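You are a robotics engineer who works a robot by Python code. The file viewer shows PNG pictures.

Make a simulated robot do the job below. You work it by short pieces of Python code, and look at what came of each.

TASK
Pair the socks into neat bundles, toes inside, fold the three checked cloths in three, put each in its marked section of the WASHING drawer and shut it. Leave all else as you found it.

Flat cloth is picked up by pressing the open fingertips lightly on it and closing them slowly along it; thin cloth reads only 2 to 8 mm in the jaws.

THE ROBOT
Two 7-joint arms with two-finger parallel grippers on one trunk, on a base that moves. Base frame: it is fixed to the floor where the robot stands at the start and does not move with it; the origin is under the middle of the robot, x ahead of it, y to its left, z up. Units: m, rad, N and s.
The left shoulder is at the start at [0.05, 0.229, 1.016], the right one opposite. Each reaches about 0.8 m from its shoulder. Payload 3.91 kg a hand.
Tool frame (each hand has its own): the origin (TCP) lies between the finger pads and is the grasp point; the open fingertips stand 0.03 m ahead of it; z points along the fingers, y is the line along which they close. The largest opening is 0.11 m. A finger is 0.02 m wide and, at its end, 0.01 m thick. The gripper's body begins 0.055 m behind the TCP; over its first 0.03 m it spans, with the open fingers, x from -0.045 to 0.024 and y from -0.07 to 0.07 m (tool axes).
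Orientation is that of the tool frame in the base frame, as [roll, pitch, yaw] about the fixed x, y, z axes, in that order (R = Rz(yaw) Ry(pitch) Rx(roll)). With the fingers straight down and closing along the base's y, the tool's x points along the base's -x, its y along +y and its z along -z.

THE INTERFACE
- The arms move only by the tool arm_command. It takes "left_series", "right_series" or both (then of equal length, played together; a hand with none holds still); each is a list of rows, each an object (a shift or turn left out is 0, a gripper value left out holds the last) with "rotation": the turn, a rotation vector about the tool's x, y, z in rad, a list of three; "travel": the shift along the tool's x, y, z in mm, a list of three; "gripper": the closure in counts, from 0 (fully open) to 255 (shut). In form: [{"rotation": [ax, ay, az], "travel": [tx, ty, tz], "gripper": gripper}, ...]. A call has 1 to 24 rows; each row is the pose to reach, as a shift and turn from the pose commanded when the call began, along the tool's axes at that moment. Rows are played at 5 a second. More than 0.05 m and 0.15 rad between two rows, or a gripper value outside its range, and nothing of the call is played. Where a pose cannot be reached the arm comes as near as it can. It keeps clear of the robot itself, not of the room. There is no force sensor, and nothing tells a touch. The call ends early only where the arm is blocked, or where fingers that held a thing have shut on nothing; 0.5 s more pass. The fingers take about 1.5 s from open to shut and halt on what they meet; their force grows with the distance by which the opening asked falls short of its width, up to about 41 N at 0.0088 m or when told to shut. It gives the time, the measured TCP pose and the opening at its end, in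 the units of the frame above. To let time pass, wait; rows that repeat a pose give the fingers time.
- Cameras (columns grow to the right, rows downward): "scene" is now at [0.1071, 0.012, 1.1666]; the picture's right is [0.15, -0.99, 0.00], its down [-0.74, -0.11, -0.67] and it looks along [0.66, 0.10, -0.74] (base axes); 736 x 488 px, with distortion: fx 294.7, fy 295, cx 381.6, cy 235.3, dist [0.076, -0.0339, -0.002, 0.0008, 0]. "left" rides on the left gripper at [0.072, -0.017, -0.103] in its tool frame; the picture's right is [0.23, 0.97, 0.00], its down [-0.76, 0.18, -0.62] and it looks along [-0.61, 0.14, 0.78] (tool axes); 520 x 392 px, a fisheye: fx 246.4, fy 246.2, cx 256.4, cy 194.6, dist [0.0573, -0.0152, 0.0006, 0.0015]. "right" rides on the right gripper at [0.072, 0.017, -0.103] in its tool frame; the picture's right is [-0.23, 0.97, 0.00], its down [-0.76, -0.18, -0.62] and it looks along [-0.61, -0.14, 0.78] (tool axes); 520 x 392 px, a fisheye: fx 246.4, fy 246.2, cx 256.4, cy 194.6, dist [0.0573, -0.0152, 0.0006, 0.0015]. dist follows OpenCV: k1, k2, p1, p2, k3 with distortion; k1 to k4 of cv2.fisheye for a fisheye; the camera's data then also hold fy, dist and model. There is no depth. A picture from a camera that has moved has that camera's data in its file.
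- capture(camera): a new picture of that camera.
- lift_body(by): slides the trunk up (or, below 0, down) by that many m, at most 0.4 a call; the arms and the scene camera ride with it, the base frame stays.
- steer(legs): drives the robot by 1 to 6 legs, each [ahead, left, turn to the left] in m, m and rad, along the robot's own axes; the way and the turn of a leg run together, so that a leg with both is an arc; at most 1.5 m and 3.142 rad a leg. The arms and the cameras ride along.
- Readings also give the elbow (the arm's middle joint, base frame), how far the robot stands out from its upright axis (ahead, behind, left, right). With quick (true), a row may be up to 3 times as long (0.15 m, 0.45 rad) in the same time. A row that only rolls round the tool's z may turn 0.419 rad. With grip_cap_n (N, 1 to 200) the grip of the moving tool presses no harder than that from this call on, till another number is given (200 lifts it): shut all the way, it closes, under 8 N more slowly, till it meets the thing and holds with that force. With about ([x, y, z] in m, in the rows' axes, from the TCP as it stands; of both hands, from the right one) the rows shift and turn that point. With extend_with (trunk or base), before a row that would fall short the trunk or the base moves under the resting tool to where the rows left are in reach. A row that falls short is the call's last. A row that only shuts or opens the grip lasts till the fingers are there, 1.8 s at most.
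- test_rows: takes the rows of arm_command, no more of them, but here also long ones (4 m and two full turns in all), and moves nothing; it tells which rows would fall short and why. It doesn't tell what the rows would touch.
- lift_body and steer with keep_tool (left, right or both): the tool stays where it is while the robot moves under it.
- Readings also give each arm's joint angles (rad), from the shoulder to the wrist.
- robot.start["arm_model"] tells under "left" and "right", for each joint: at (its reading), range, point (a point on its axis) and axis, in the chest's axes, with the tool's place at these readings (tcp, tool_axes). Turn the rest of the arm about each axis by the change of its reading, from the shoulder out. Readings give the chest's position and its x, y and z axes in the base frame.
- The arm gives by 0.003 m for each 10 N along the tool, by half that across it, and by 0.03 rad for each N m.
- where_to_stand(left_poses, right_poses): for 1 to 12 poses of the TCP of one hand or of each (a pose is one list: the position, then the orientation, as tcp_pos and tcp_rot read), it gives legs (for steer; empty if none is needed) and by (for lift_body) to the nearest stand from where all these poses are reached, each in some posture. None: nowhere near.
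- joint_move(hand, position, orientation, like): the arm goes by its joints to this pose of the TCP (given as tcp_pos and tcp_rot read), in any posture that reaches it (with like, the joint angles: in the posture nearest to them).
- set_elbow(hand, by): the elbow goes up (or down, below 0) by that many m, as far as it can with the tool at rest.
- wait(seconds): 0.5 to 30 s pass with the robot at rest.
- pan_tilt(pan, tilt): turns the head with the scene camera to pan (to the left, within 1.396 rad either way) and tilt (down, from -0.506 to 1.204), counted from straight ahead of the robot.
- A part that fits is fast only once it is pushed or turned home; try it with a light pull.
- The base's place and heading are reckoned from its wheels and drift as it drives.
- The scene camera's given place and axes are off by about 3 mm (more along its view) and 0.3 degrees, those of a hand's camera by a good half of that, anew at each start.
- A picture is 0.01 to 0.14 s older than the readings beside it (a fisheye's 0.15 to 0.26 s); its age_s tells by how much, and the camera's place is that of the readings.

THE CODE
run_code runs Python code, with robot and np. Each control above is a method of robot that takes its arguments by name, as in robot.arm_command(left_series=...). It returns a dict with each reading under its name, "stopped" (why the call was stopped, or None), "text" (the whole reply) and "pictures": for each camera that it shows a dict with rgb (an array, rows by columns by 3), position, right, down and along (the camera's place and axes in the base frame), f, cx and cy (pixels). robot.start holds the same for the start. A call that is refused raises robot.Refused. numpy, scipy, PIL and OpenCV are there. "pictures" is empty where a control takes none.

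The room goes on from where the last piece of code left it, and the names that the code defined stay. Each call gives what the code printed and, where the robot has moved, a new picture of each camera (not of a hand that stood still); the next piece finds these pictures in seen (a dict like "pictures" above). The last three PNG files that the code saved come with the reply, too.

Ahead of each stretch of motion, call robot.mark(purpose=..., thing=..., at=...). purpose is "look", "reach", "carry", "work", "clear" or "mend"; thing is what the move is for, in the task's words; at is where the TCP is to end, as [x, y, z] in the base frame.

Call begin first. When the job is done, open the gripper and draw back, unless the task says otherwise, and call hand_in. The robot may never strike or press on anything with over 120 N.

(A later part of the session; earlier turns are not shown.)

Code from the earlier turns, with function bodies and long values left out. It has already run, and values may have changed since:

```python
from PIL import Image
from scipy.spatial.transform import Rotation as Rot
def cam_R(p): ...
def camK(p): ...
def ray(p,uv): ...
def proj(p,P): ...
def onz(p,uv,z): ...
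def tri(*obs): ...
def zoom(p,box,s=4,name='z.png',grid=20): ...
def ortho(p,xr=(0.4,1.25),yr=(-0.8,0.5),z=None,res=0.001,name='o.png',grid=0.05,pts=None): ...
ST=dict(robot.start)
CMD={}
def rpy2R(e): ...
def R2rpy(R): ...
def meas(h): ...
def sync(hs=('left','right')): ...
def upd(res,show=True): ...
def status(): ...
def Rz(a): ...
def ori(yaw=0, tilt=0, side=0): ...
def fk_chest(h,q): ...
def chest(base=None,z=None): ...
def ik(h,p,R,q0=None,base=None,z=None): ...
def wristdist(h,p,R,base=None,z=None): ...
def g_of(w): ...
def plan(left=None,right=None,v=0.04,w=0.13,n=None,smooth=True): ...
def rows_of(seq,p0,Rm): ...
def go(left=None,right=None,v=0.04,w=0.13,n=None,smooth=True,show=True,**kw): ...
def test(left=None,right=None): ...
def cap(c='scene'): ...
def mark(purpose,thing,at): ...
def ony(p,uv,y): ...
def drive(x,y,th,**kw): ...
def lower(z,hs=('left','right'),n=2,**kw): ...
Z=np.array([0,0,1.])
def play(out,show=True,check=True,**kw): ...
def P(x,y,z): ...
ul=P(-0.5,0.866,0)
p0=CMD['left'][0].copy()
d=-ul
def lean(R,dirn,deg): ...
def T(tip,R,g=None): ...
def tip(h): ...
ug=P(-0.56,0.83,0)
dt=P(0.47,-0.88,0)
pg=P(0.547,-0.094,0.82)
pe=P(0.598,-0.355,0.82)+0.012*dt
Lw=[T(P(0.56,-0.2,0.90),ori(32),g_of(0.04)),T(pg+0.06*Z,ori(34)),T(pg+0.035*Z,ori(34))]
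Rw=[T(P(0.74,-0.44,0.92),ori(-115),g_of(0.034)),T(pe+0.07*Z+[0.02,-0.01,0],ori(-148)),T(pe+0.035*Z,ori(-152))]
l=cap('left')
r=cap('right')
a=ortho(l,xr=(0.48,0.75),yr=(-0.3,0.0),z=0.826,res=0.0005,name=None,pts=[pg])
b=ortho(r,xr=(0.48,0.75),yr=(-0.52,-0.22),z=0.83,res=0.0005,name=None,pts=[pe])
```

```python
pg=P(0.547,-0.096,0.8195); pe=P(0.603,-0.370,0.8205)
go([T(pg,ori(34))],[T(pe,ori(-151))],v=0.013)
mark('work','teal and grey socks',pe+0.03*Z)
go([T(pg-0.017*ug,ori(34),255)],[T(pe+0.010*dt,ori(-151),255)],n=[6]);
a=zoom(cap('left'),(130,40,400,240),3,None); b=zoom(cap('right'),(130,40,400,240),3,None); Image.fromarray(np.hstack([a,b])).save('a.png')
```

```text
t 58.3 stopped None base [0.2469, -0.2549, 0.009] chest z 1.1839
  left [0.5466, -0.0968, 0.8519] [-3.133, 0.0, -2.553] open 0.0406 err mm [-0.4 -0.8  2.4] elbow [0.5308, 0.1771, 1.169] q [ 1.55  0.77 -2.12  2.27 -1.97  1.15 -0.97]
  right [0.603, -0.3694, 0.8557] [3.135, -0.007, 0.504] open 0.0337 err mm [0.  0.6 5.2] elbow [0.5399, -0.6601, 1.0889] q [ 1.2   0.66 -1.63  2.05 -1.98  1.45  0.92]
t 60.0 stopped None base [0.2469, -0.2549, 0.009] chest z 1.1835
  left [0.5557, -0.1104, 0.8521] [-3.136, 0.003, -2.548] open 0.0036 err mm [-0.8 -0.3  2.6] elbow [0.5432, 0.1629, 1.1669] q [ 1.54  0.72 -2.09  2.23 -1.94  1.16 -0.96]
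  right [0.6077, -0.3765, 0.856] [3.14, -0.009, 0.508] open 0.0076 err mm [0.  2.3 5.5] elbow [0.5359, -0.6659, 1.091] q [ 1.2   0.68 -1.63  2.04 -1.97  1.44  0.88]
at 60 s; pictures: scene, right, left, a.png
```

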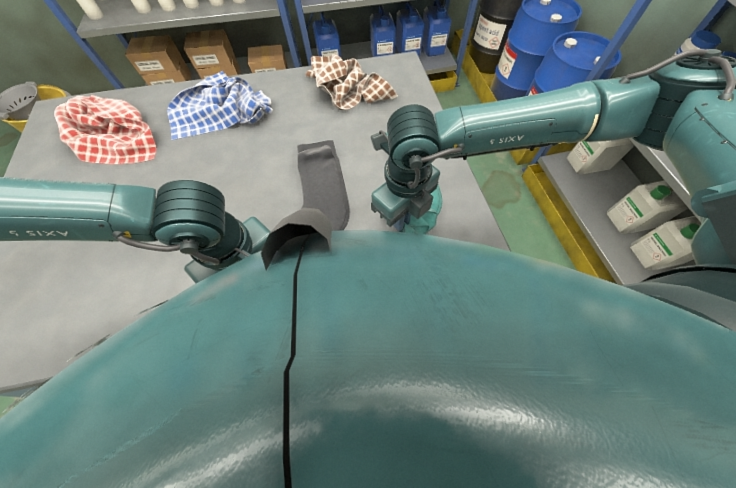

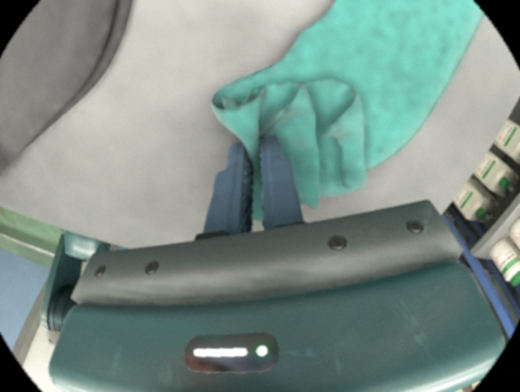

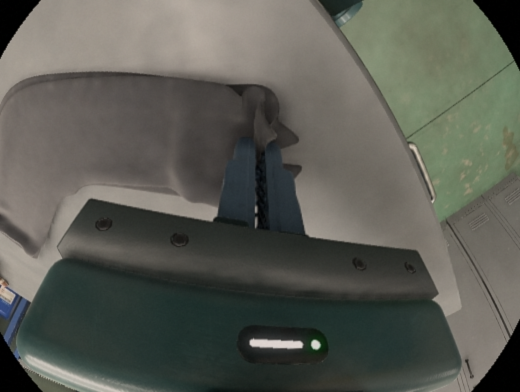

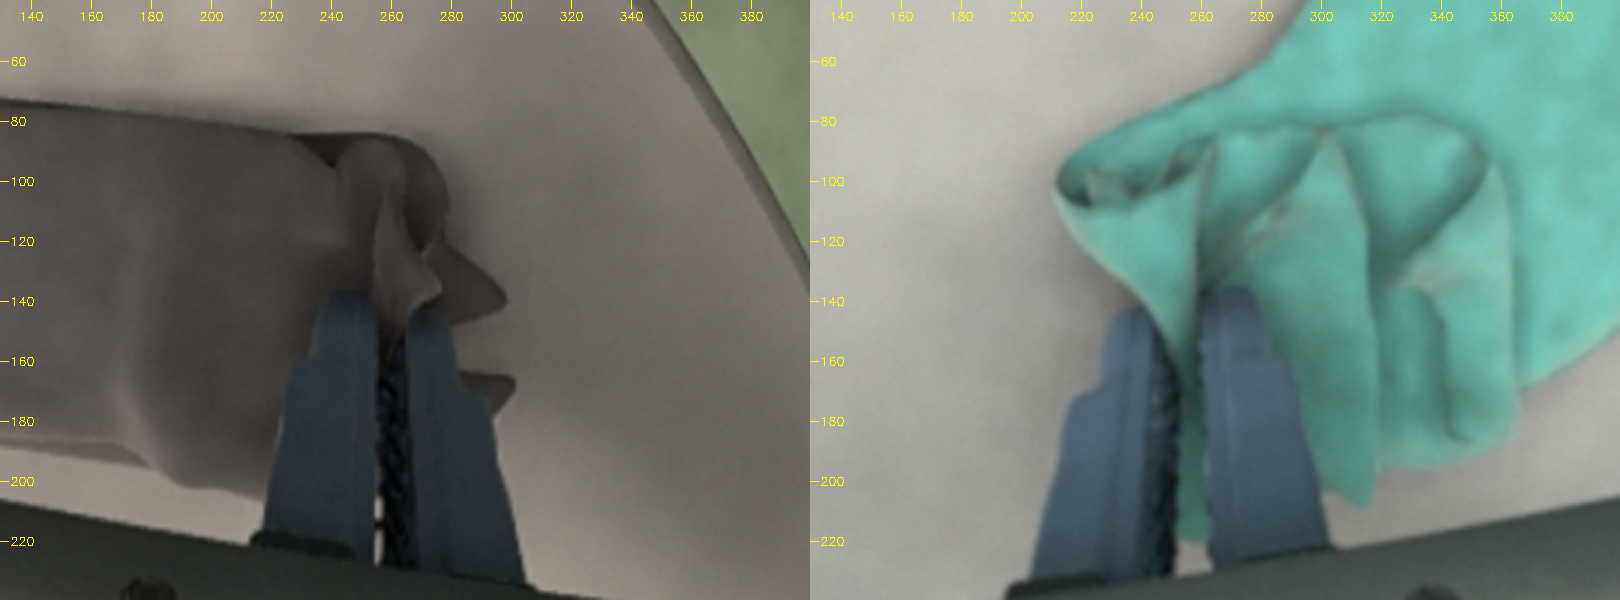

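```python
a0=tip('left'); a0[2]=0.821; dg=-ug
b0=P(0.608,-0.377,0.825); b1=P(0.722,-0.441,0.825); bd=b1-b0
Rl=lambda a: lean(ori(34),ug,a)
Lw=[T(a0+0.012*dg+0.028*Z,Rl(5)),T(a0+0.06*dg+0.052*Z,Rl(18)),T(a0+0.10*dg+0.04*Z,Rl(32)),T(a0+0.120*dg+0.02*Z,Rl(40))]
Rw=[T(b0+0.1*bd+0.03*Z,lean(ori(-145),-dt,3)),T(b0+0.5*bd+0.058*Z,lean(ori(-122),-bd,14)),T(b0+0.85*bd+0.045*Z,lean(ori(-100),(-1,0.15),26)),T(b1+0.022*Z,lean(ori(-91),(-1,0),33))]
mark('work','teal and grey socks',Rw[-1][0])
go(Lw,Rw,v=0.025);
```

```text
t 62.9 stopped None base [0.2469, -0.255, 0.009] chest z 1.1834
  left [0.6342, -0.2258, 0.8639] [2.447, 0.0, -2.548] open 0.0033 err mm [-0.3 -0.1 -0.1] elbow [0.602, -0.074, 1.1389] q [ 1.45 -0.09 -2.02  1.17 -1.32  1.79 -1.3 ]
  right [0.7388, -0.4408, 0.8726] [-2.569, 0.014, 1.56] open 0.0046 err mm [0.5 0.2 0.4] elbow [0.585, -0.5799, 1.1021] q [ 1.29  0.38 -1.56  0.92 -1.43  1.83 -0.98]
at 63 s; pictures: scene, right, left
```

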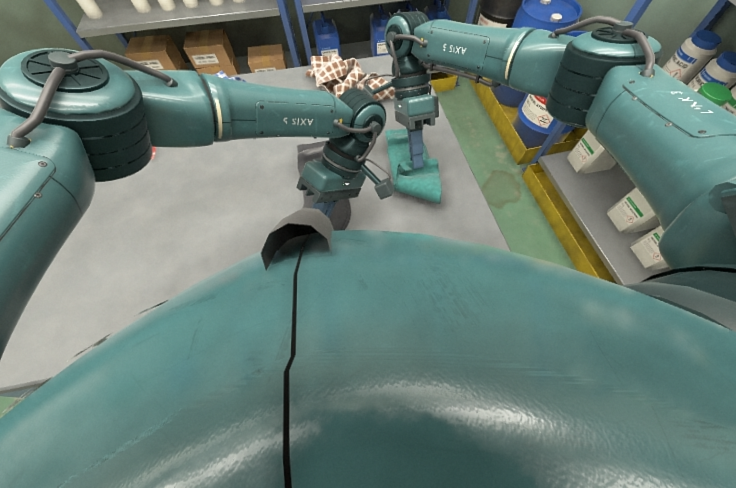

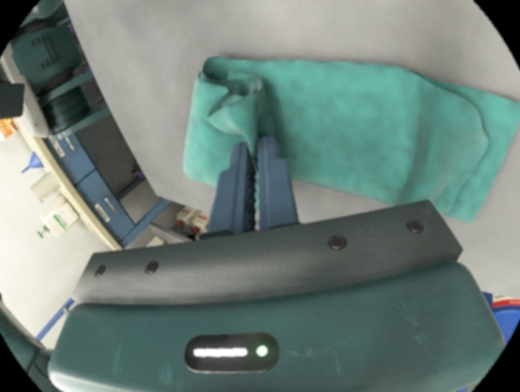

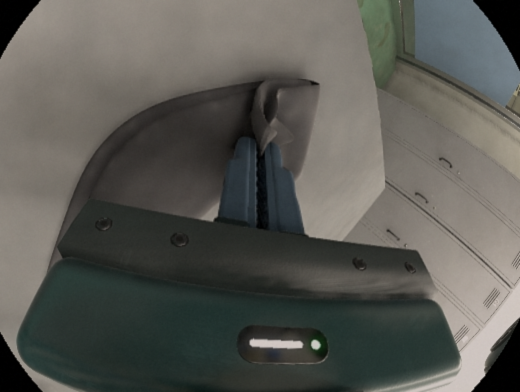

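```python
Rr=CMD['right'][1]; ex=P(1,0,0)
Lw=[T(a0+0.124*dg+0.017*Z,Rl(40),g_of(0.02)),T(a0+0.155*dg+0.017*Z,Rl(38)),T(a0+0.16*dg+0.05*Z,Rl(25),g_of(0.03)),T(a0+0.07*dg+0.075*Z,Rl(0),g_of(0.034))]
Rw=[T(b1+0.004*ex+0.02*Z,Rr,g_of(0.022)),T(b1+0.03*ex+0.022*Z,lean(ori(-91),(-1,0),30)),T(b1+0.06*ex+0.05*Z,lean(ori(-91),(-1,0),18),g_of(0.04)),T(P(0.825,-0.443,0.885),ori(-91),g_of(0.05))]
mark('clear','teal and grey socks',Rw[-1][0])
go(Lw,Rw,n=[3,2,2,3]);
l=cap('left'); r=cap('right')
a=ortho(l,xr=(0.5,0.9),yr=(-0.35,-0.05),z=0.83,res=0.0006,name=None); b=ortho(r,xr=(0.5,0.9),yr=(-0.55,-0.25),z=0.826,res=0.0006,name=None); c=ortho(cap('scene'),xr=(0.5,0.9),yr=(-0.55,-0.25),z=0.835,res=0.0006,name=None)
Image.fromarray(np.hstack([a,b,c])).save('a.png')
```

```text
t 66.3 stopped None base [0.2469, -0.255, 0.009] chest z 1.1838
  left [0.5956, -0.1684, 0.9264] [3.141, -0.002, -2.55] open 0.0337 err mm [-0.1 -0.2  0.4] elbow [0.5719, 0.1169, 1.207] q [ 1.68  0.55 -1.92  2.11 -1.64  1.27 -1.  ]
  right [0.8252, -0.4435, 0.9143] [3.14, 0.0, 1.555] open 0.0502 err mm [ 0.2 -0.5 -0.7] elbow [0.58, -0.6139, 1.1382] q [ 1.41  0.49 -1.55  1.16 -1.68  1.46 -0.88]
at 66 s; pictures: scene, right, left, a.png
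```

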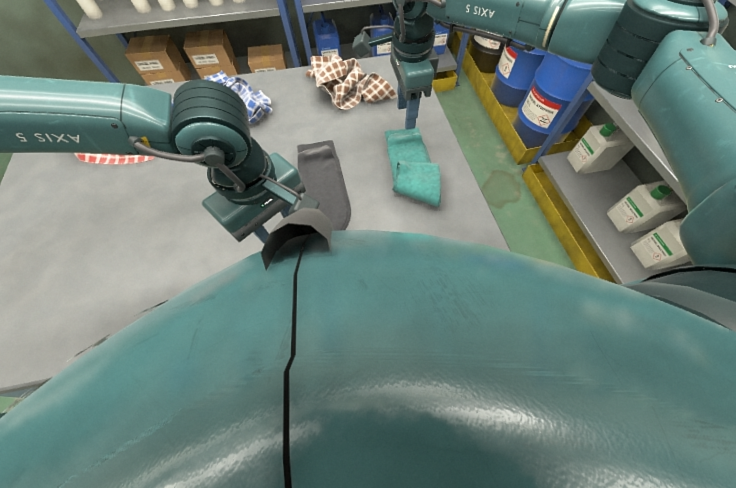

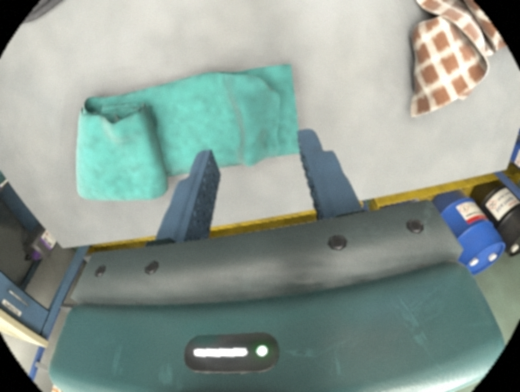

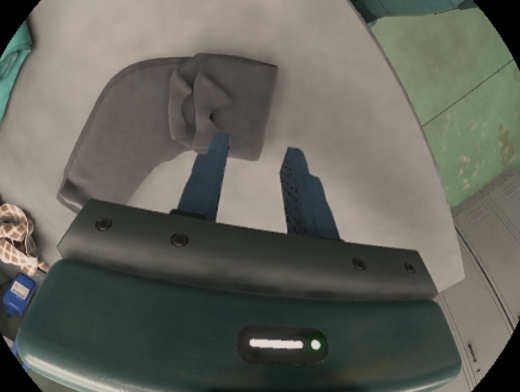

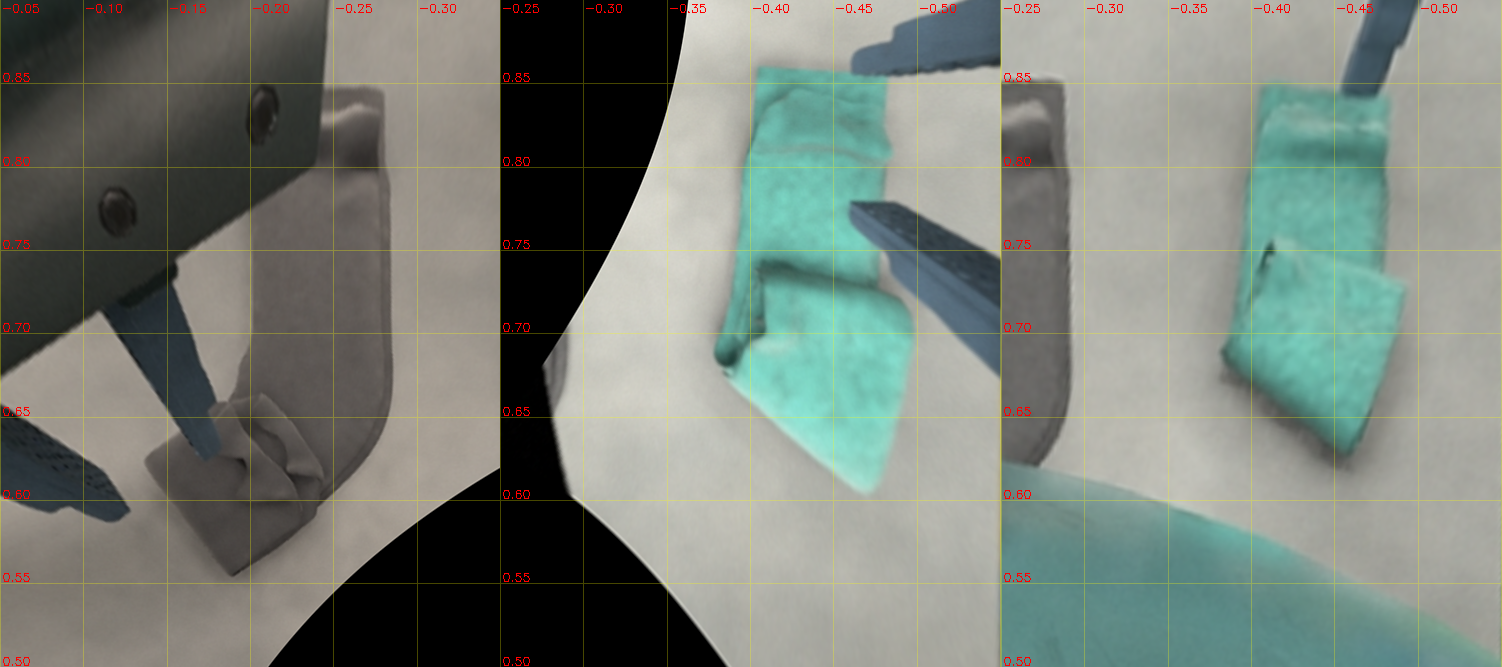

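```python
dg2=P(0.6,-0.8,0); pe2=P(0.59,-0.1635,0.823)+0.011*dg2
pc=P(0.839,-0.444,0.819); Rc=lean(ori(-91),(-1,0),3)
Lw=[T(pe2+0.03*Z,ori(37),g_of(0.034)),T(pe2,ori(37))]
Rw=[T(pc+0.03*Z,Rc,g_of(0.03)),T(pc,Rc)]
mark('reach','teal and grey socks',Rw[-1][0])
go(Lw,Rw,v=[0.022,0.012])
a=zoom(cap('left'),(130,40,400,240),3,None); b=zoom(cap('right'),(130,40,400,240),3,None); Image.fromarray(np.hstack([a,b])).save('a.png')
mark('work','teal and grey socks',Rw[-1][0])
go([T(pe2+0.010*dg2,ori(37),255)],[T(pc-0.012*ex,Rc,255)],n=[5]);
a=zoom(cap('left'),(130,40,400,240),3,None); b=zoom(cap('right'),(130,40,400,240),3,None); Image.fromarray(np.hstack([a,b])).save('b.png')
```

```text
t 67.8 stopped None base [0.2469, -0.2549, 0.009] chest z 1.184
  left [0.5965, -0.1731, 0.856] [-3.138, -0.002, -2.501] open 0.0337 err mm [-0.1 -0.8  3. ] elbow [0.5799, 0.1019, 1.168] q [ 1.54  0.49 -2.02  2.02 -1.8   1.16 -0.92]
  right [0.8407, -0.4439, 0.8513] [-3.091, 0.002, 1.555] open 0.0304 err mm [0.1 0.1 2.3] elbow [0.5891, -0.5738, 1.108] q [ 1.31  0.35 -1.56  0.87 -1.68  1.4  -1.03]
t 69.1 stopped None base [0.2469, -0.255, 0.009] chest z 1.1838
  left [0.6026, -0.1809, 0.8562] [3.141, 0.006, -2.498] open 0.0079 err mm [ 0.  -0.6  3.2] elbow [0.5838, 0.0931, 1.1669] q [ 1.54  0.46 -2.01  1.98 -1.79  1.17 -0.92]
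  right [0.8298, -0.4436, 0.8518] [-3.096, -0.002, 1.557] open 0.0043 err mm [1.2 0.4 2.8] elbow [0.5839, -0.589, 1.108] q [ 1.31  0.4  -1.57  0.97 -1.69  1.39 -0.98]
at 69 s; pictures: scene, right, left, a.png, b.png
```

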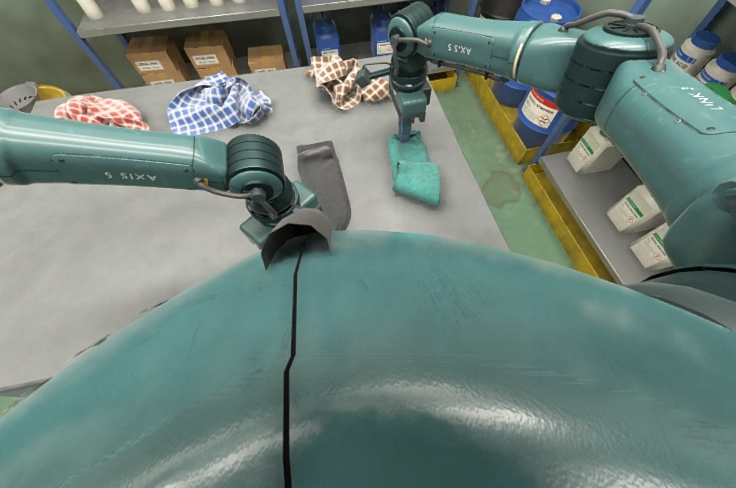

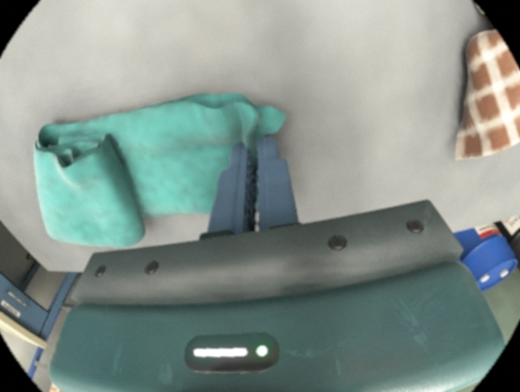

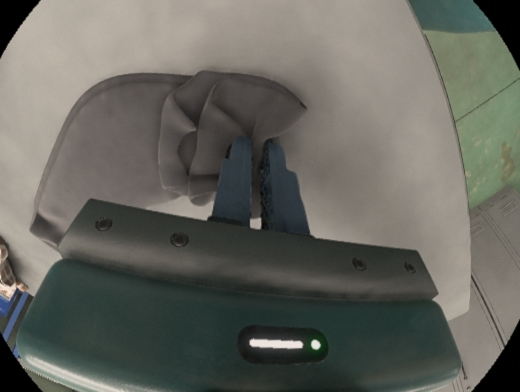

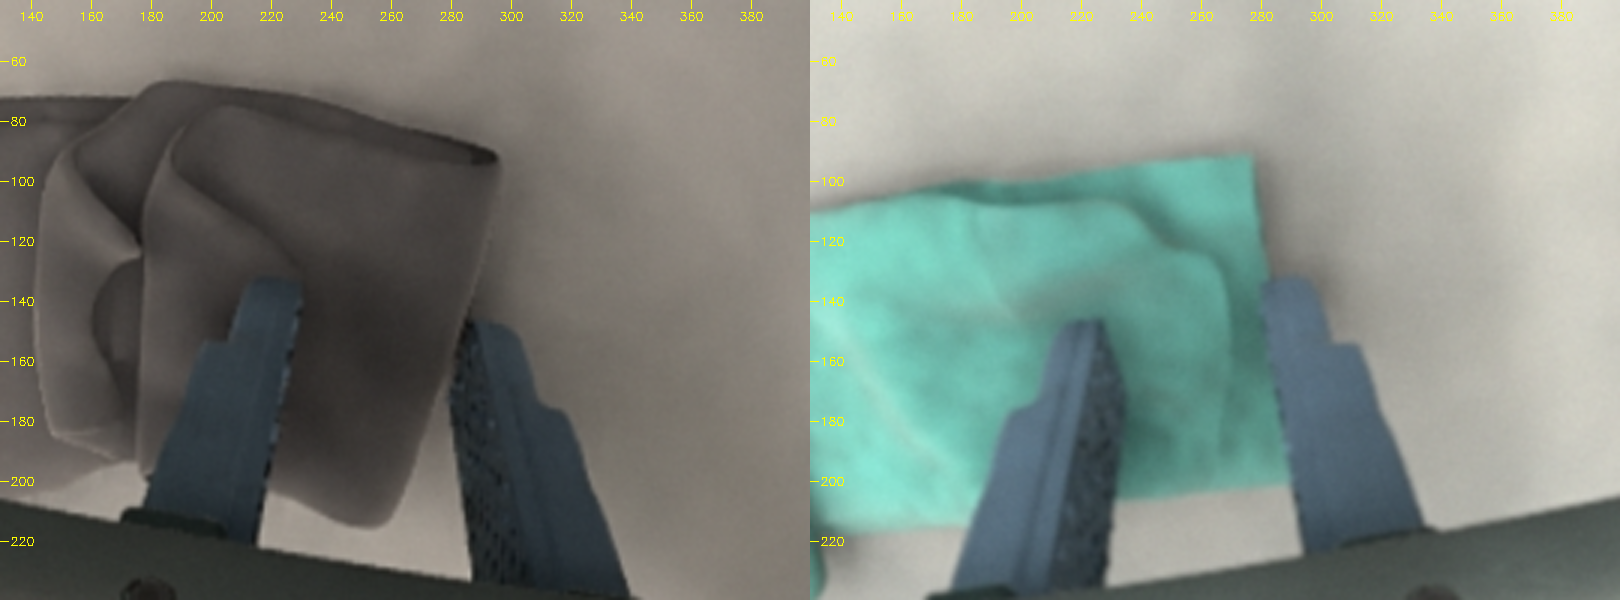

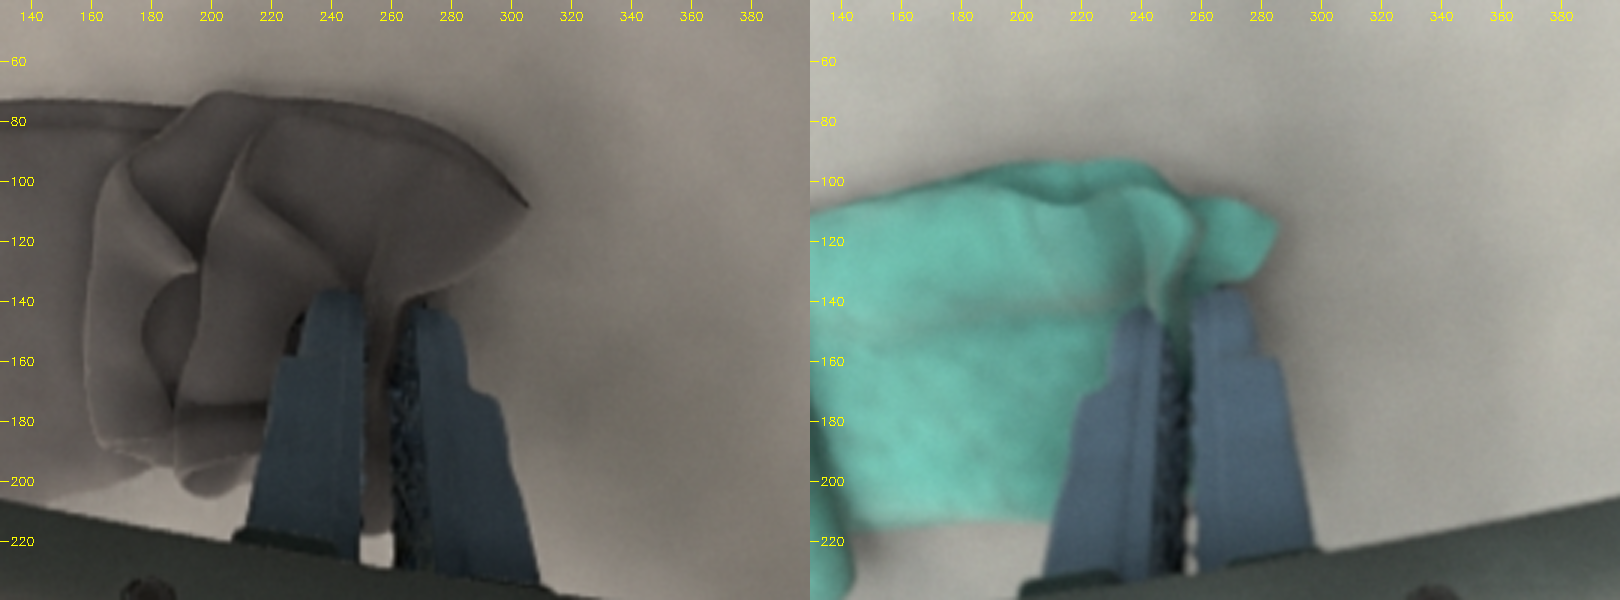

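```python
Rc=lambda a: lean(ori(-91),(1,0),a)
Rw=[T((0.818,-0.444,0.853),Rc(3)),T((0.775,-0.443,0.89),Rc(18)),T((0.72,-0.442,0.888),Rc(35)),T((0.682,-0.441,0.862),Rc(48))]
mark('work','teal socks, cuffs',Rw[-1][0])
go(None,Rw,v=0.025);
zoom(cap('right'),(60,0,420,260),3,'a.png');
```

```text
Traceback (most recent call last):
  File "code37", line 5, in <module>
    go(None,Rw,v=0.025);
    ~~^^^^^^^^^^^^^^^^^
  File "code6", line 52, in go
    return play(plan(left,right,v,w,n,smooth),show,**kw)
  File "code18", line 9, in play
    if 'every row is in reach' not in t['text']: raise RuntimeError('not played: '+t['text'])
                                                 ^^^^^^^^^^^^^^^^^^^^^^^^^^^^^^^^^^^^^^^^^^^^
RuntimeError: not played: right hand would fall short: row 11 (row 11: joint 5 at its end (1 is at the shoulder); short by 0.017 m and 0.07 rad; another posture of the arm reaches the last pose; with extend_with the robot looks for a place from which the rows are in reach)
at 69 s; pictures: scene
```

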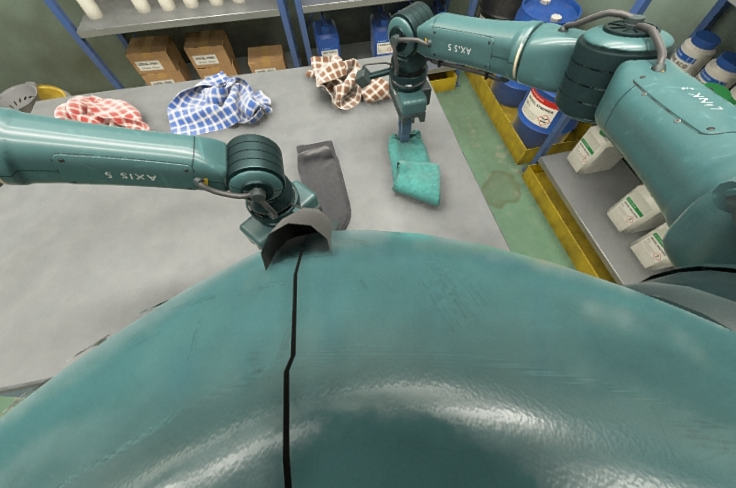

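```python
Rw=[T((0.818,-0.444,0.853),Rc(2)),T((0.775,-0.443,0.89),Rc(14)),T((0.72,-0.442,0.888),Rc(28)),T((0.682,-0.441,0.862),Rc(38))]
go(None,Rw,v=0.025);
zoom(cap('right'),(60,0,420,260),3,'a.png');
```

```text
t 72.7 stopped None base [0.2469, -0.255, 0.009] chest z 1.184
  left [0.6029, -0.1811, 0.8562] [3.141, 0.004, -2.498] open 0.0079 err mm [ 0.3 -0.8  3.2] elbow [0.5838, 0.0931, 1.1669] q [ 1.54  0.46 -2.01  1.98 -1.79  1.17 -0.92]
  right [0.6632, -0.4413, 0.8853] [2.482, -0.012, 1.558] open 0.0036 err mm [-0.3 -0.3 -0.3] elbow [0.483, -0.7261, 1.1082] q [ 1.19  0.95 -1.75  2.28 -2.74  1.3   0.02]
at 73 s; pictures: scene, right, a.png
```

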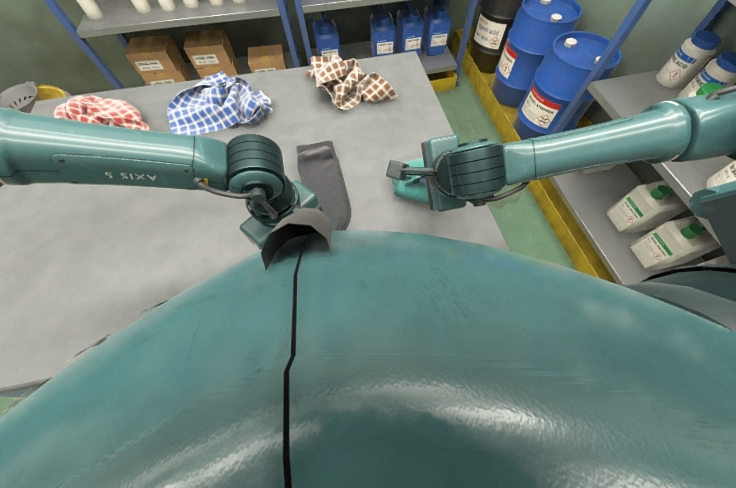

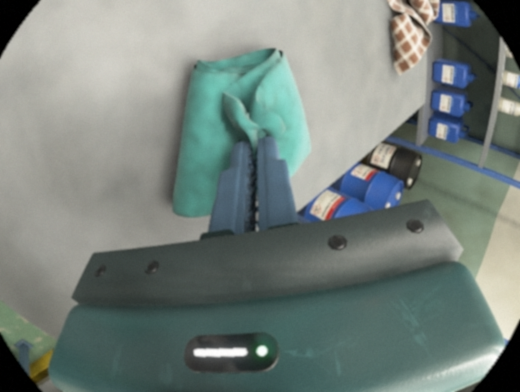

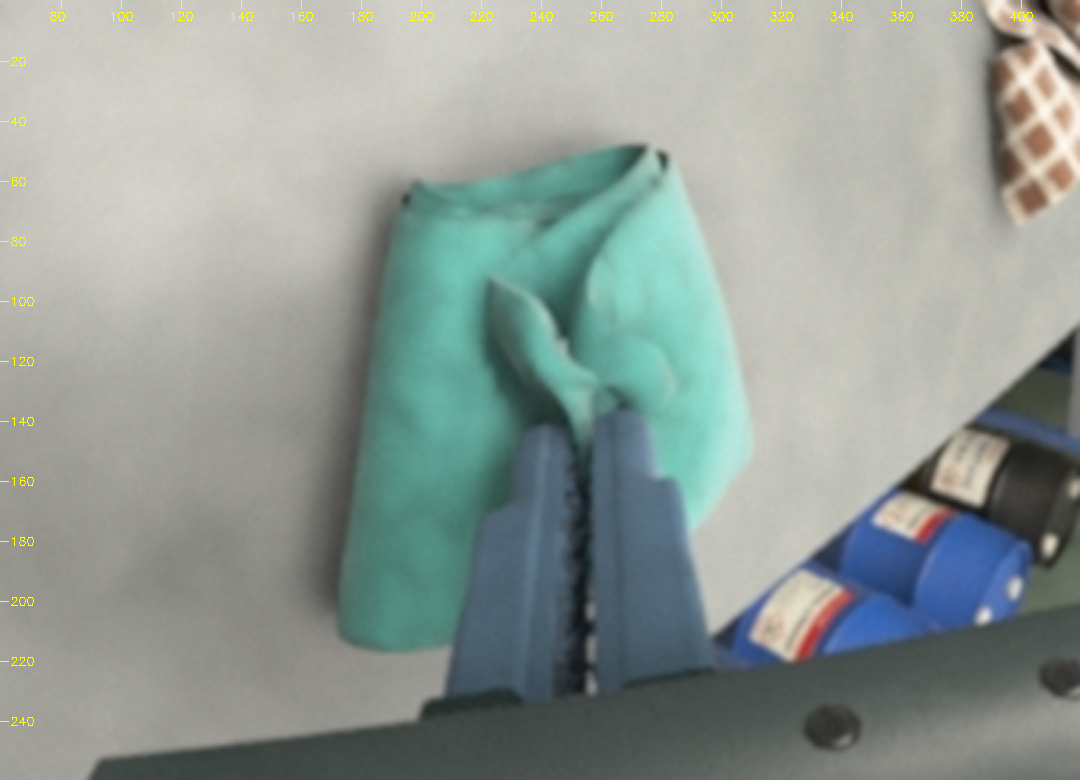

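```python
Rw=[T((0.678,-0.441,0.85),Rc(36)),T((0.675,-0.441,0.85),Rc(30),g_of(0.016)),T((0.645,-0.441,0.848),Rc(15)),T((0.63,-0.441,0.875),Rc(8)),T((0.68,-0.47,0.93),Rc(0),g_of(0.03))]
mark('clear','teal socks, cuffs',Rw[-1][0])
go(None,Rw,n=[1,3,3,2,3]);
zoom(cap('right'),(60,0,420,260),3,'a.png'); zoom(cap('scene'),(340,120,480,240),6,'b.png');
```

```text
t 75.6 stopped None base [0.2469, -0.255, 0.009] chest z 1.1835
  left [0.6029, -0.1812, 0.8562] [3.141, 0.004, -2.498] open 0.0079 err mm [ 0.3 -0.9  3.2] elbow [0.5838, 0.0931, 1.1669] q [ 1.54  0.46 -2.01  1.98 -1.79  1.17 -0.92]
  right [0.6796, -0.4707, 0.9601] [-3.14, -0.005, 1.553] open 0.0307 err mm [-0.4 -0.7  0.1] elbow [0.5079, -0.7169, 1.1661] q [ 1.49  0.91 -1.58  1.92 -1.64  1.52 -0.53]
at 76 s; pictures: scene, right, a.png, b.png
```

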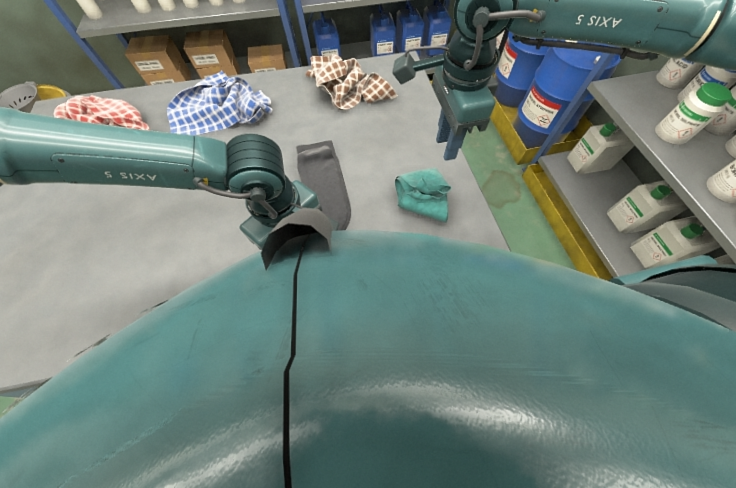

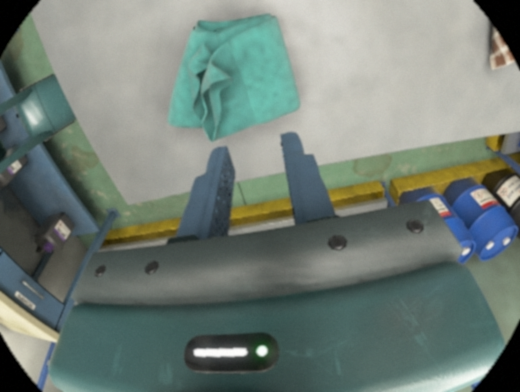

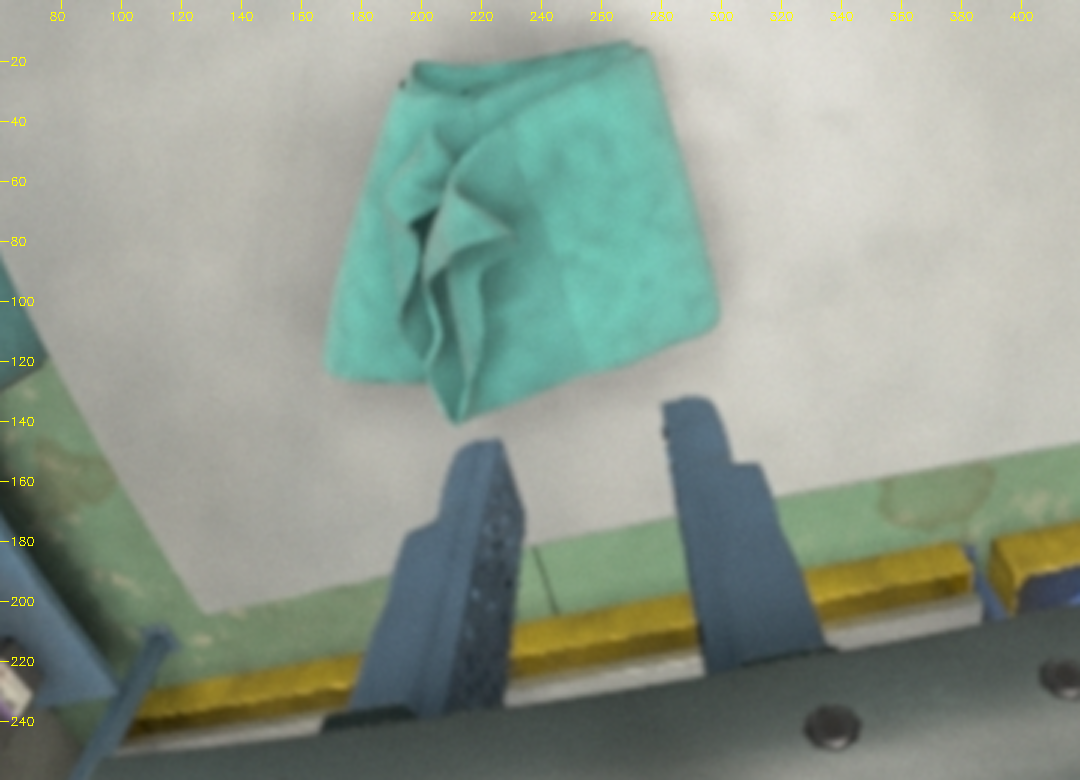

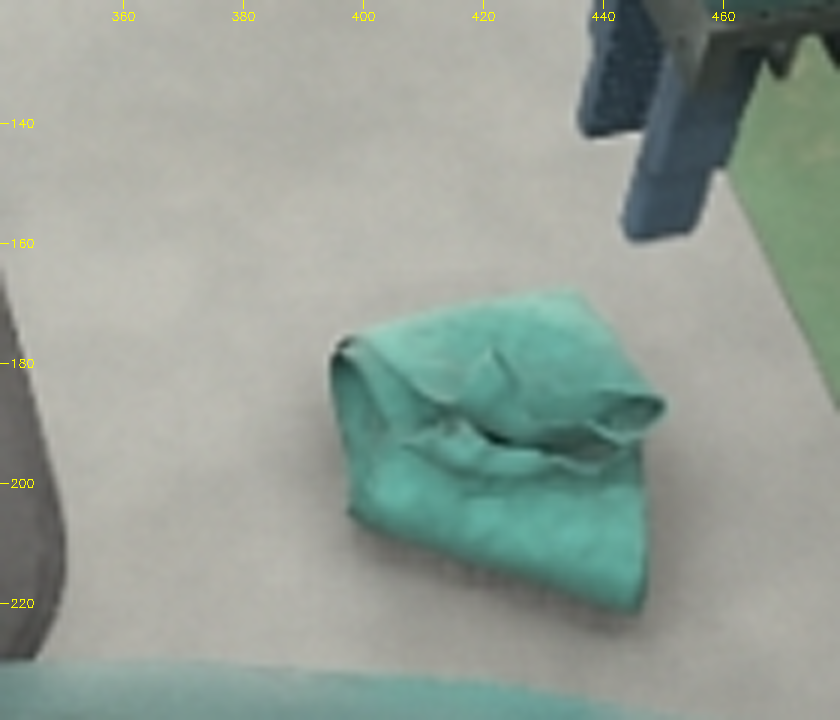

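```python
b0=P(0.603,-0.181,0.826); b1=P(0.722,-0.237,0.826); bd=b1-b0
Lw=[T(b0+0.1*bd+0.03*Z,lean(ori(42),-dg2,3)),T(b0+0.5*bd+0.058*Z,lean(ori(63),-bd,12)),T(b0+0.85*bd+0.045*Z,lean(ori(82),(-1,0.15),20)),T(b1+0.02*Z,lean(ori(90),(-1,0),25))]
mark('work','grey socks',Lw[-1][0])
go(Lw,None,v=0.025);
zoom(cap('left'),(100,0,460,260),3,'a.png');
```

```text
t 78.3 stopped None base [0.2469, -0.255, 0.009] chest z 1.1835
  left [0.7345, -0.2379, 0.873] [2.704, 0.002, -1.572] open 0.0053 err mm [-0.2 -0.9 -0.2] elbow [0.6039, -0.0418, 1.1309] q [ 1.42  0.02 -1.83  0.83 -1.2   1.59 -0.8 ]
  right [0.6797, -0.4706, 0.9598] [3.142, -0.004, 1.553] open 0.0307 err mm [-0.3 -0.6 -0.2] elbow [0.5079, -0.7169, 1.1661] q [ 1.49  0.91 -1.58  1.93 -1.64  1.52 -0.52]
at 78 s; pictures: scene, left, a.png
```

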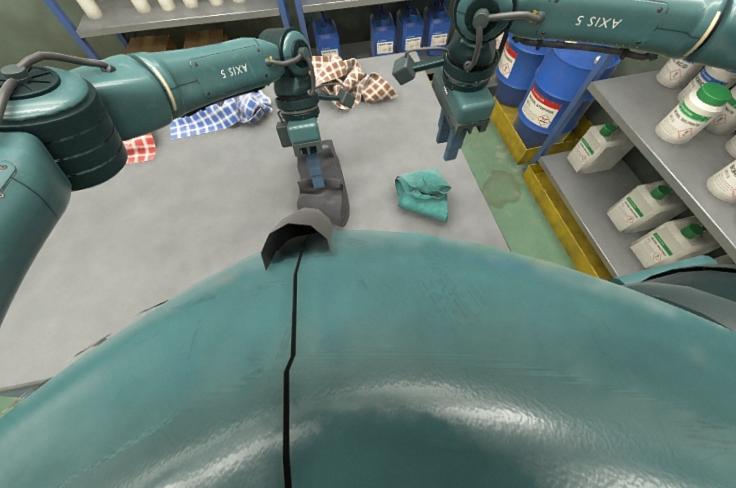

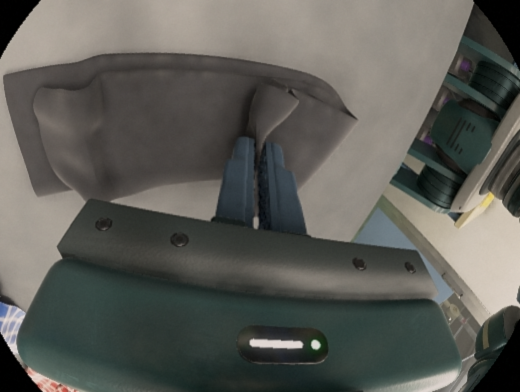

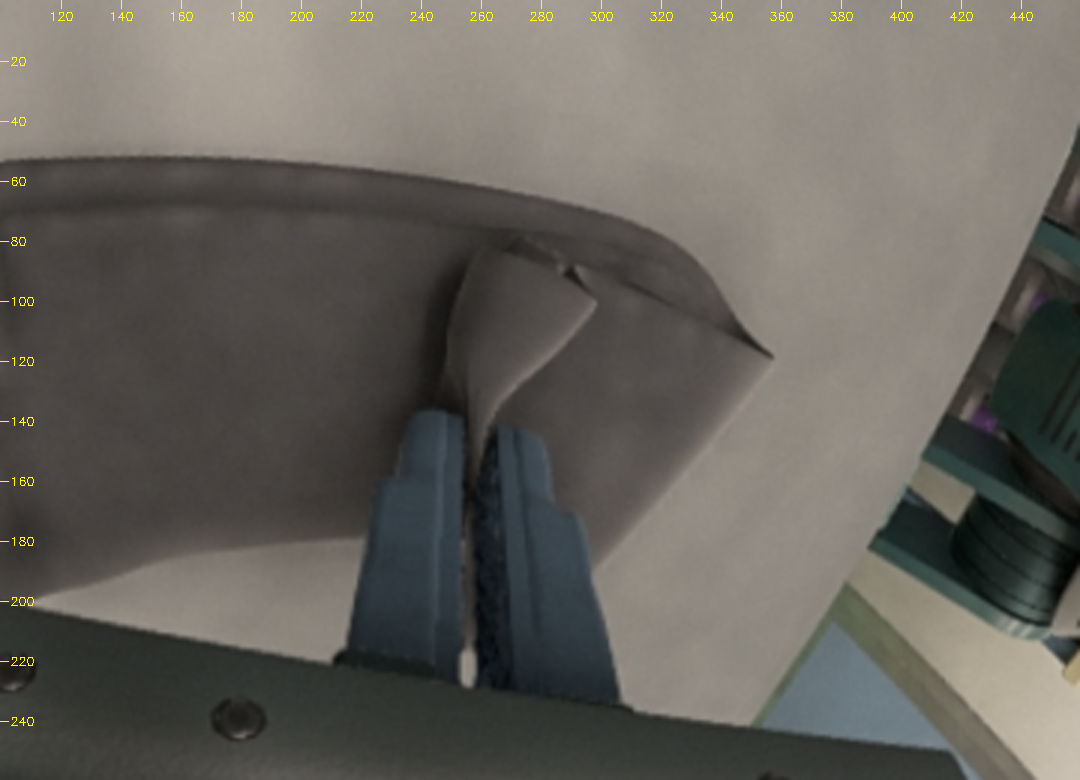

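```python
Lw=[T(b1+0.004*ex+0.018*Z,lean(ori(90),(-1,0),25),g_of(0.022)),T(b1+0.03*ex+0.02*Z,lean(ori(90),(-1,0),21)),T(b1+[0.045,0.01,0.06],lean(ori(90),(-1,0),10),g_of(0.03))]
mark('clear','grey socks',(0.66,0.0,0.98))
go(Lw,None,n=[3,2,2],show=False)
Lw=[T((0.72,-0.12,0.94),ori(90)),T((0.68,-0.02,0.96),ori(90)),T((0.66,0.0,0.96),ori(90))]
Rc0=lean(ori(-90),(-1,0),3)
Rw=[T((0.76,-0.42,0.93),ori(-90),g_of(0.032)),T((0.835,-0.28,0.9),Rc0),T((0.845,-0.243,0.855),Rc0)]
mark('reach','grey socks, cuffs',Rw[-1][0])
go(Lw,Rw,v=[0.04,0.04,0.022])
r=cap('right'); b=ortho(r,xr=(0.58,0.92),yr=(-0.35,-0.13),z=0.824,res=0.0005,name=None); c=ortho(cap('scene'),xr=(0.58,0.92),yr=(-0.52,-0.13),z=0.835,res=0.0005,name=None)
Image.fromarray(np.hstack([b,c])).save('a.png')
```

```text
Traceback (most recent call last):
  File "code41", line 9, in <module>
    go(Lw,Rw,v=[0.04,0.04,0.022])
    ~~^^^^^^^^^^^^^^^^^^^^^^^^^^^
  File "code6", line 52, in go
    return play(plan(left,right,v,w,n,smooth),show,**kw)
  File "code18", line 9, in play
    if 'every row is in reach' not in t['text']: raise RuntimeError('not played: '+t['text'])
                                                 ^^^^^^^^^^^^^^^^^^^^^^^^^^^^^^^^^^^^^^^^^^^^
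RuntimeError: not played: right hand would fall short: row 12 (row 12: joint 2, 4 at its end (1 is at the shoulder); short by 0.011 m and 0.0 rad; no clear posture reaches the last pose from here; it does with the base 0.1 m ahead and 0.0 to the left and the trunk moved by -0.3; with extend_with the robot looks for a place from which the rows are in reach)
at 81 s; pictures: scene, left
```

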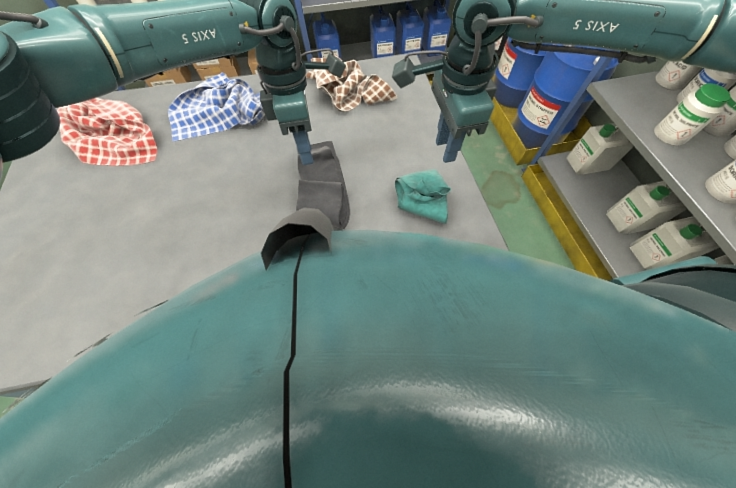

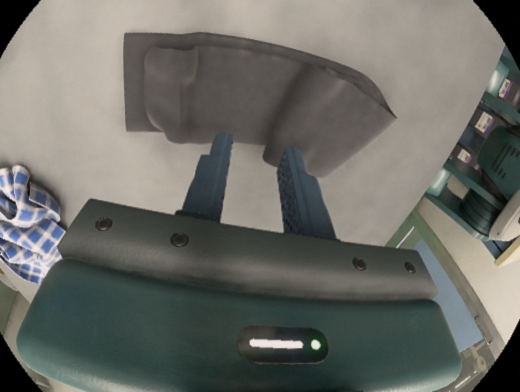

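```python
mark('reach','grey socks, cuffs',(0.845,-0.243,0.885))
drive(0.26,-0.125,0.0)
Lw=[T((0.72,0.03,0.94),ori(90)),T((0.68,0.1,0.96),ori(90))]
Rw=[T((0.81,-0.27,0.91),Rc0,g_of(0.032)),T((0.845,-0.243,0.855),Rc0)]
go(Lw,Rw,v=[0.04,0.025])
r=cap('right'); b=ortho(r,xr=(0.58,0.92),yr=(-0.35,-0.13),z=0.824,res=0.0005,name=None); c=ortho(cap('scene'),xr=(0.58,0.92),yr=(-0.52,-0.13),z=0.835,res=0.0005,name=None)
Image.fromarray(np.hstack([b,c])).save('a.png')
```

```text
t 82.8 stopped None base [0.2666, -0.1253, -0.008] chest z 1.1879
  left [0.7863, -0.1016, 0.9152] [2.965, 0.004, -1.584] open 0.0304 err mm [0. 0. 0.] elbow [0.6239, 0.1139, 1.1761] q [ 1.55  0.1  -1.86  1.02 -1.3   1.43 -0.71]
  right [0.6908, -0.3435, 0.9594] [3.141, -0.005, 1.543] open 0.0307 err mm [0. 0. 0.] elbow [0.516, -0.588, 1.169] q [ 1.48  0.91 -1.58  1.92 -1.65  1.51 -0.52]
t 85.6 stopped None base [0.2666, -0.125, -0.008] chest z 1.1878
  left [0.6794, 0.0997, 0.9899] [-3.142, 0.0, -1.573] open 0.0304 err mm [-0.6 -0.3 -0.1] elbow [0.508, 0.3409, 1.235] q [ 1.85  0.94 -1.94  1.99 -1.48  1.38 -0.55]
  right [0.8467, -0.2426, 0.8857] [-3.089, 0.0, 1.572] open 0.0307 err mm [0.1 0.4 0.7] elbow [0.6118, -0.4092, 1.129] q [ 1.38  0.23 -1.6   0.89 -1.64  1.44 -0.92]
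at 86 s; pictures: scene, right, left, a.png
```

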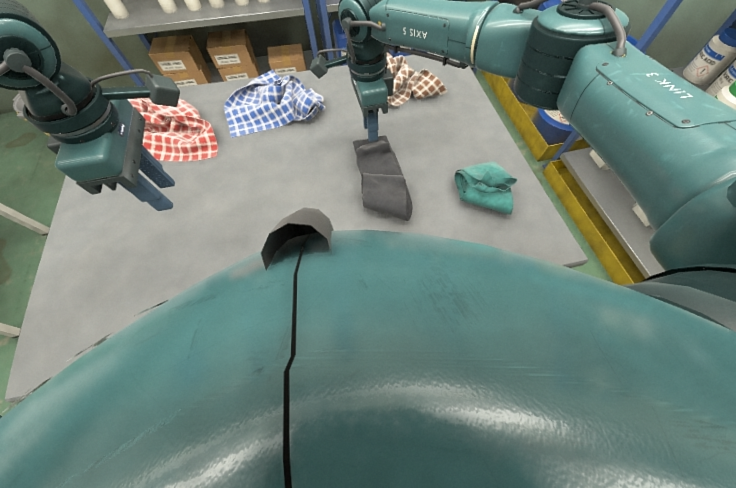

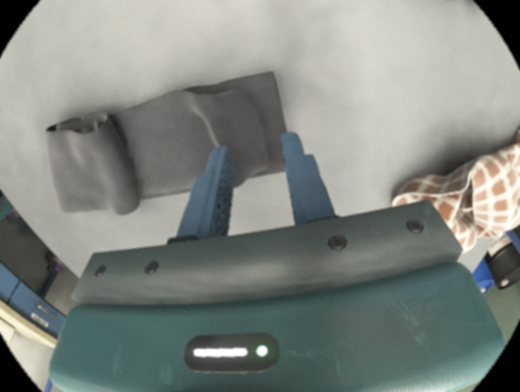

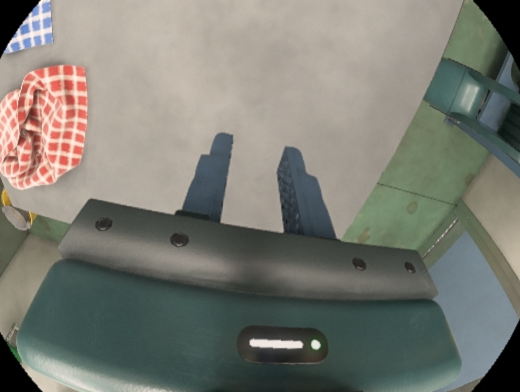

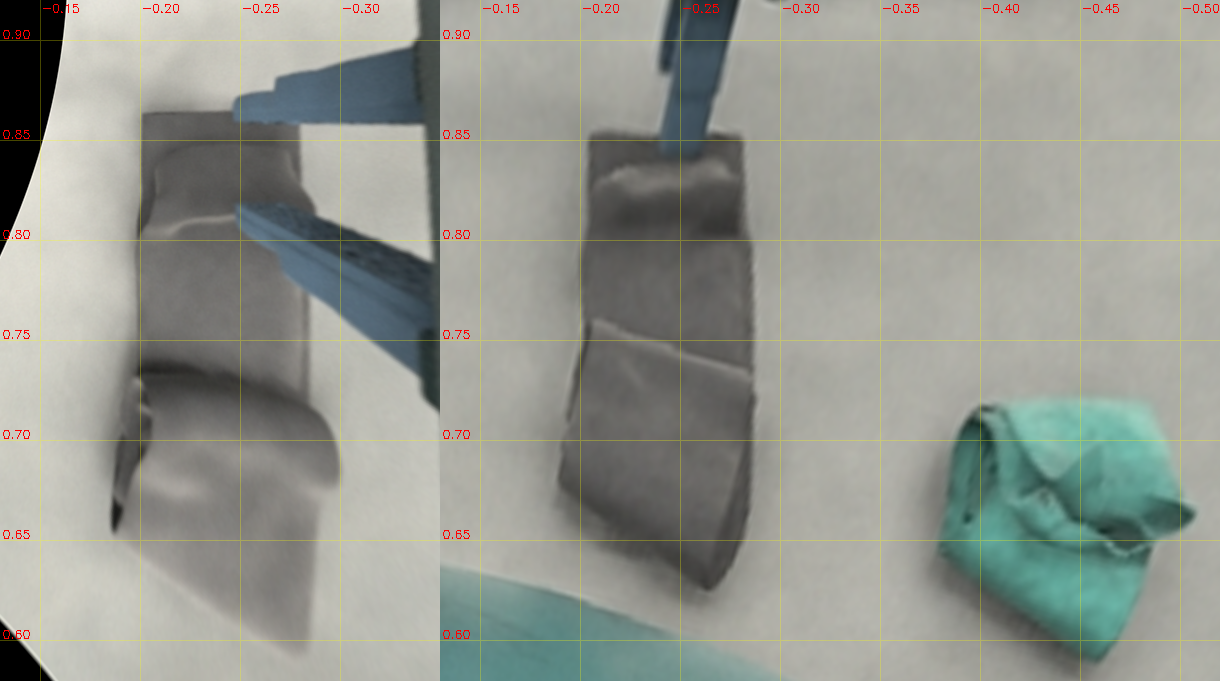

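```python
pc=P(0.846,-0.241,0.819)
go(None,[T(pc,Rc0)],v=0.012)
mark('work','grey socks, cuffs',(0.665,-0.238,0.885))
go(None,[T(pc-0.012*ex,Rc0,255)],n=[5]);
zoom(cap('right'),(130,40,400,240),3,'b.png')
assert ST['right_opening']>0.0033
Rc=lambda a: lean(ori(-90),(1,0),a)
Rw=[T((0.825,-0.241,0.853),Rc(2)),T((0.78,-0.24,0.892),Rc(14)),T((0.725,-0.239,0.89),Rc(28)),T((0.687,-0.238,0.86),Rc(38))]
go(None,Rw,v=0.025);
zoom(cap('right'),(60,0,420,260),3,'a.png');
```

```text
t 86.8 stopped None base [0.2666, -0.125, -0.008] chest z 1.1879
  left [0.6793, 0.0997, 0.9901] [-3.14, 0.0, -1.573] open 0.0304 err mm [-0.7 -0.3  0.1] elbow [0.5081, 0.3401, 1.236] q [ 1.85  0.94 -1.94  1.99 -1.48  1.38 -0.55]
  right [0.8475, -0.2412, 0.8515] [-3.089, 0.0, 1.572] open 0.0307 err mm [-0.1 -0.2  2.5] elbow [0.61, -0.3959, 1.112] q [ 1.32  0.19 -1.61  0.81 -1.66  1.38 -0.95]
t 88.2 stopped None base [0.2666, -0.125, -0.008] chest z 1.1878
  left [0.6793, 0.0998, 0.99] [-3.14, -0.002, -1.573] open 0.0304 err mm [-0.7 -0.2  0. ] elbow [0.5081, 0.341, 1.2351] q [ 1.85  0.94 -1.94  1.99 -1.48  1.38 -0.55]
  right [0.8363, -0.2403, 0.852] [-3.093, -0.002, 1.574] open 0.0043 err mm [0.7 0.7 3. ] elbow [0.6079, -0.41, 1.112] q [ 1.32  0.24 -1.61  0.91 -1.67  1.38 -0.9 ]
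t 91.0 stopped None base [0.2666, -0.125, -0.008] chest z 1.1874
  left [0.6795, 0.0997, 0.99] [-3.14, -0.002, -1.573] open 0.0304 err mm [-0.5 -0.3  0. ] elbow [0.5081, 0.341, 1.2351] q [ 1.85  0.94 -1.94  1.99 -1.48  1.38 -0.55]
  right [0.6687, -0.2377, 0.8846] [2.48, -0.002, 1.571] open 0.004 err mm [0.2 0.3 1. ] elbow [0.5582, -0.5291, 1.1109] q [ 1.29  0.65 -1.87  2.22 -2.71  1.44  0.2 ]
at 91 s; pictures: scene, right, b.png, a.png
```

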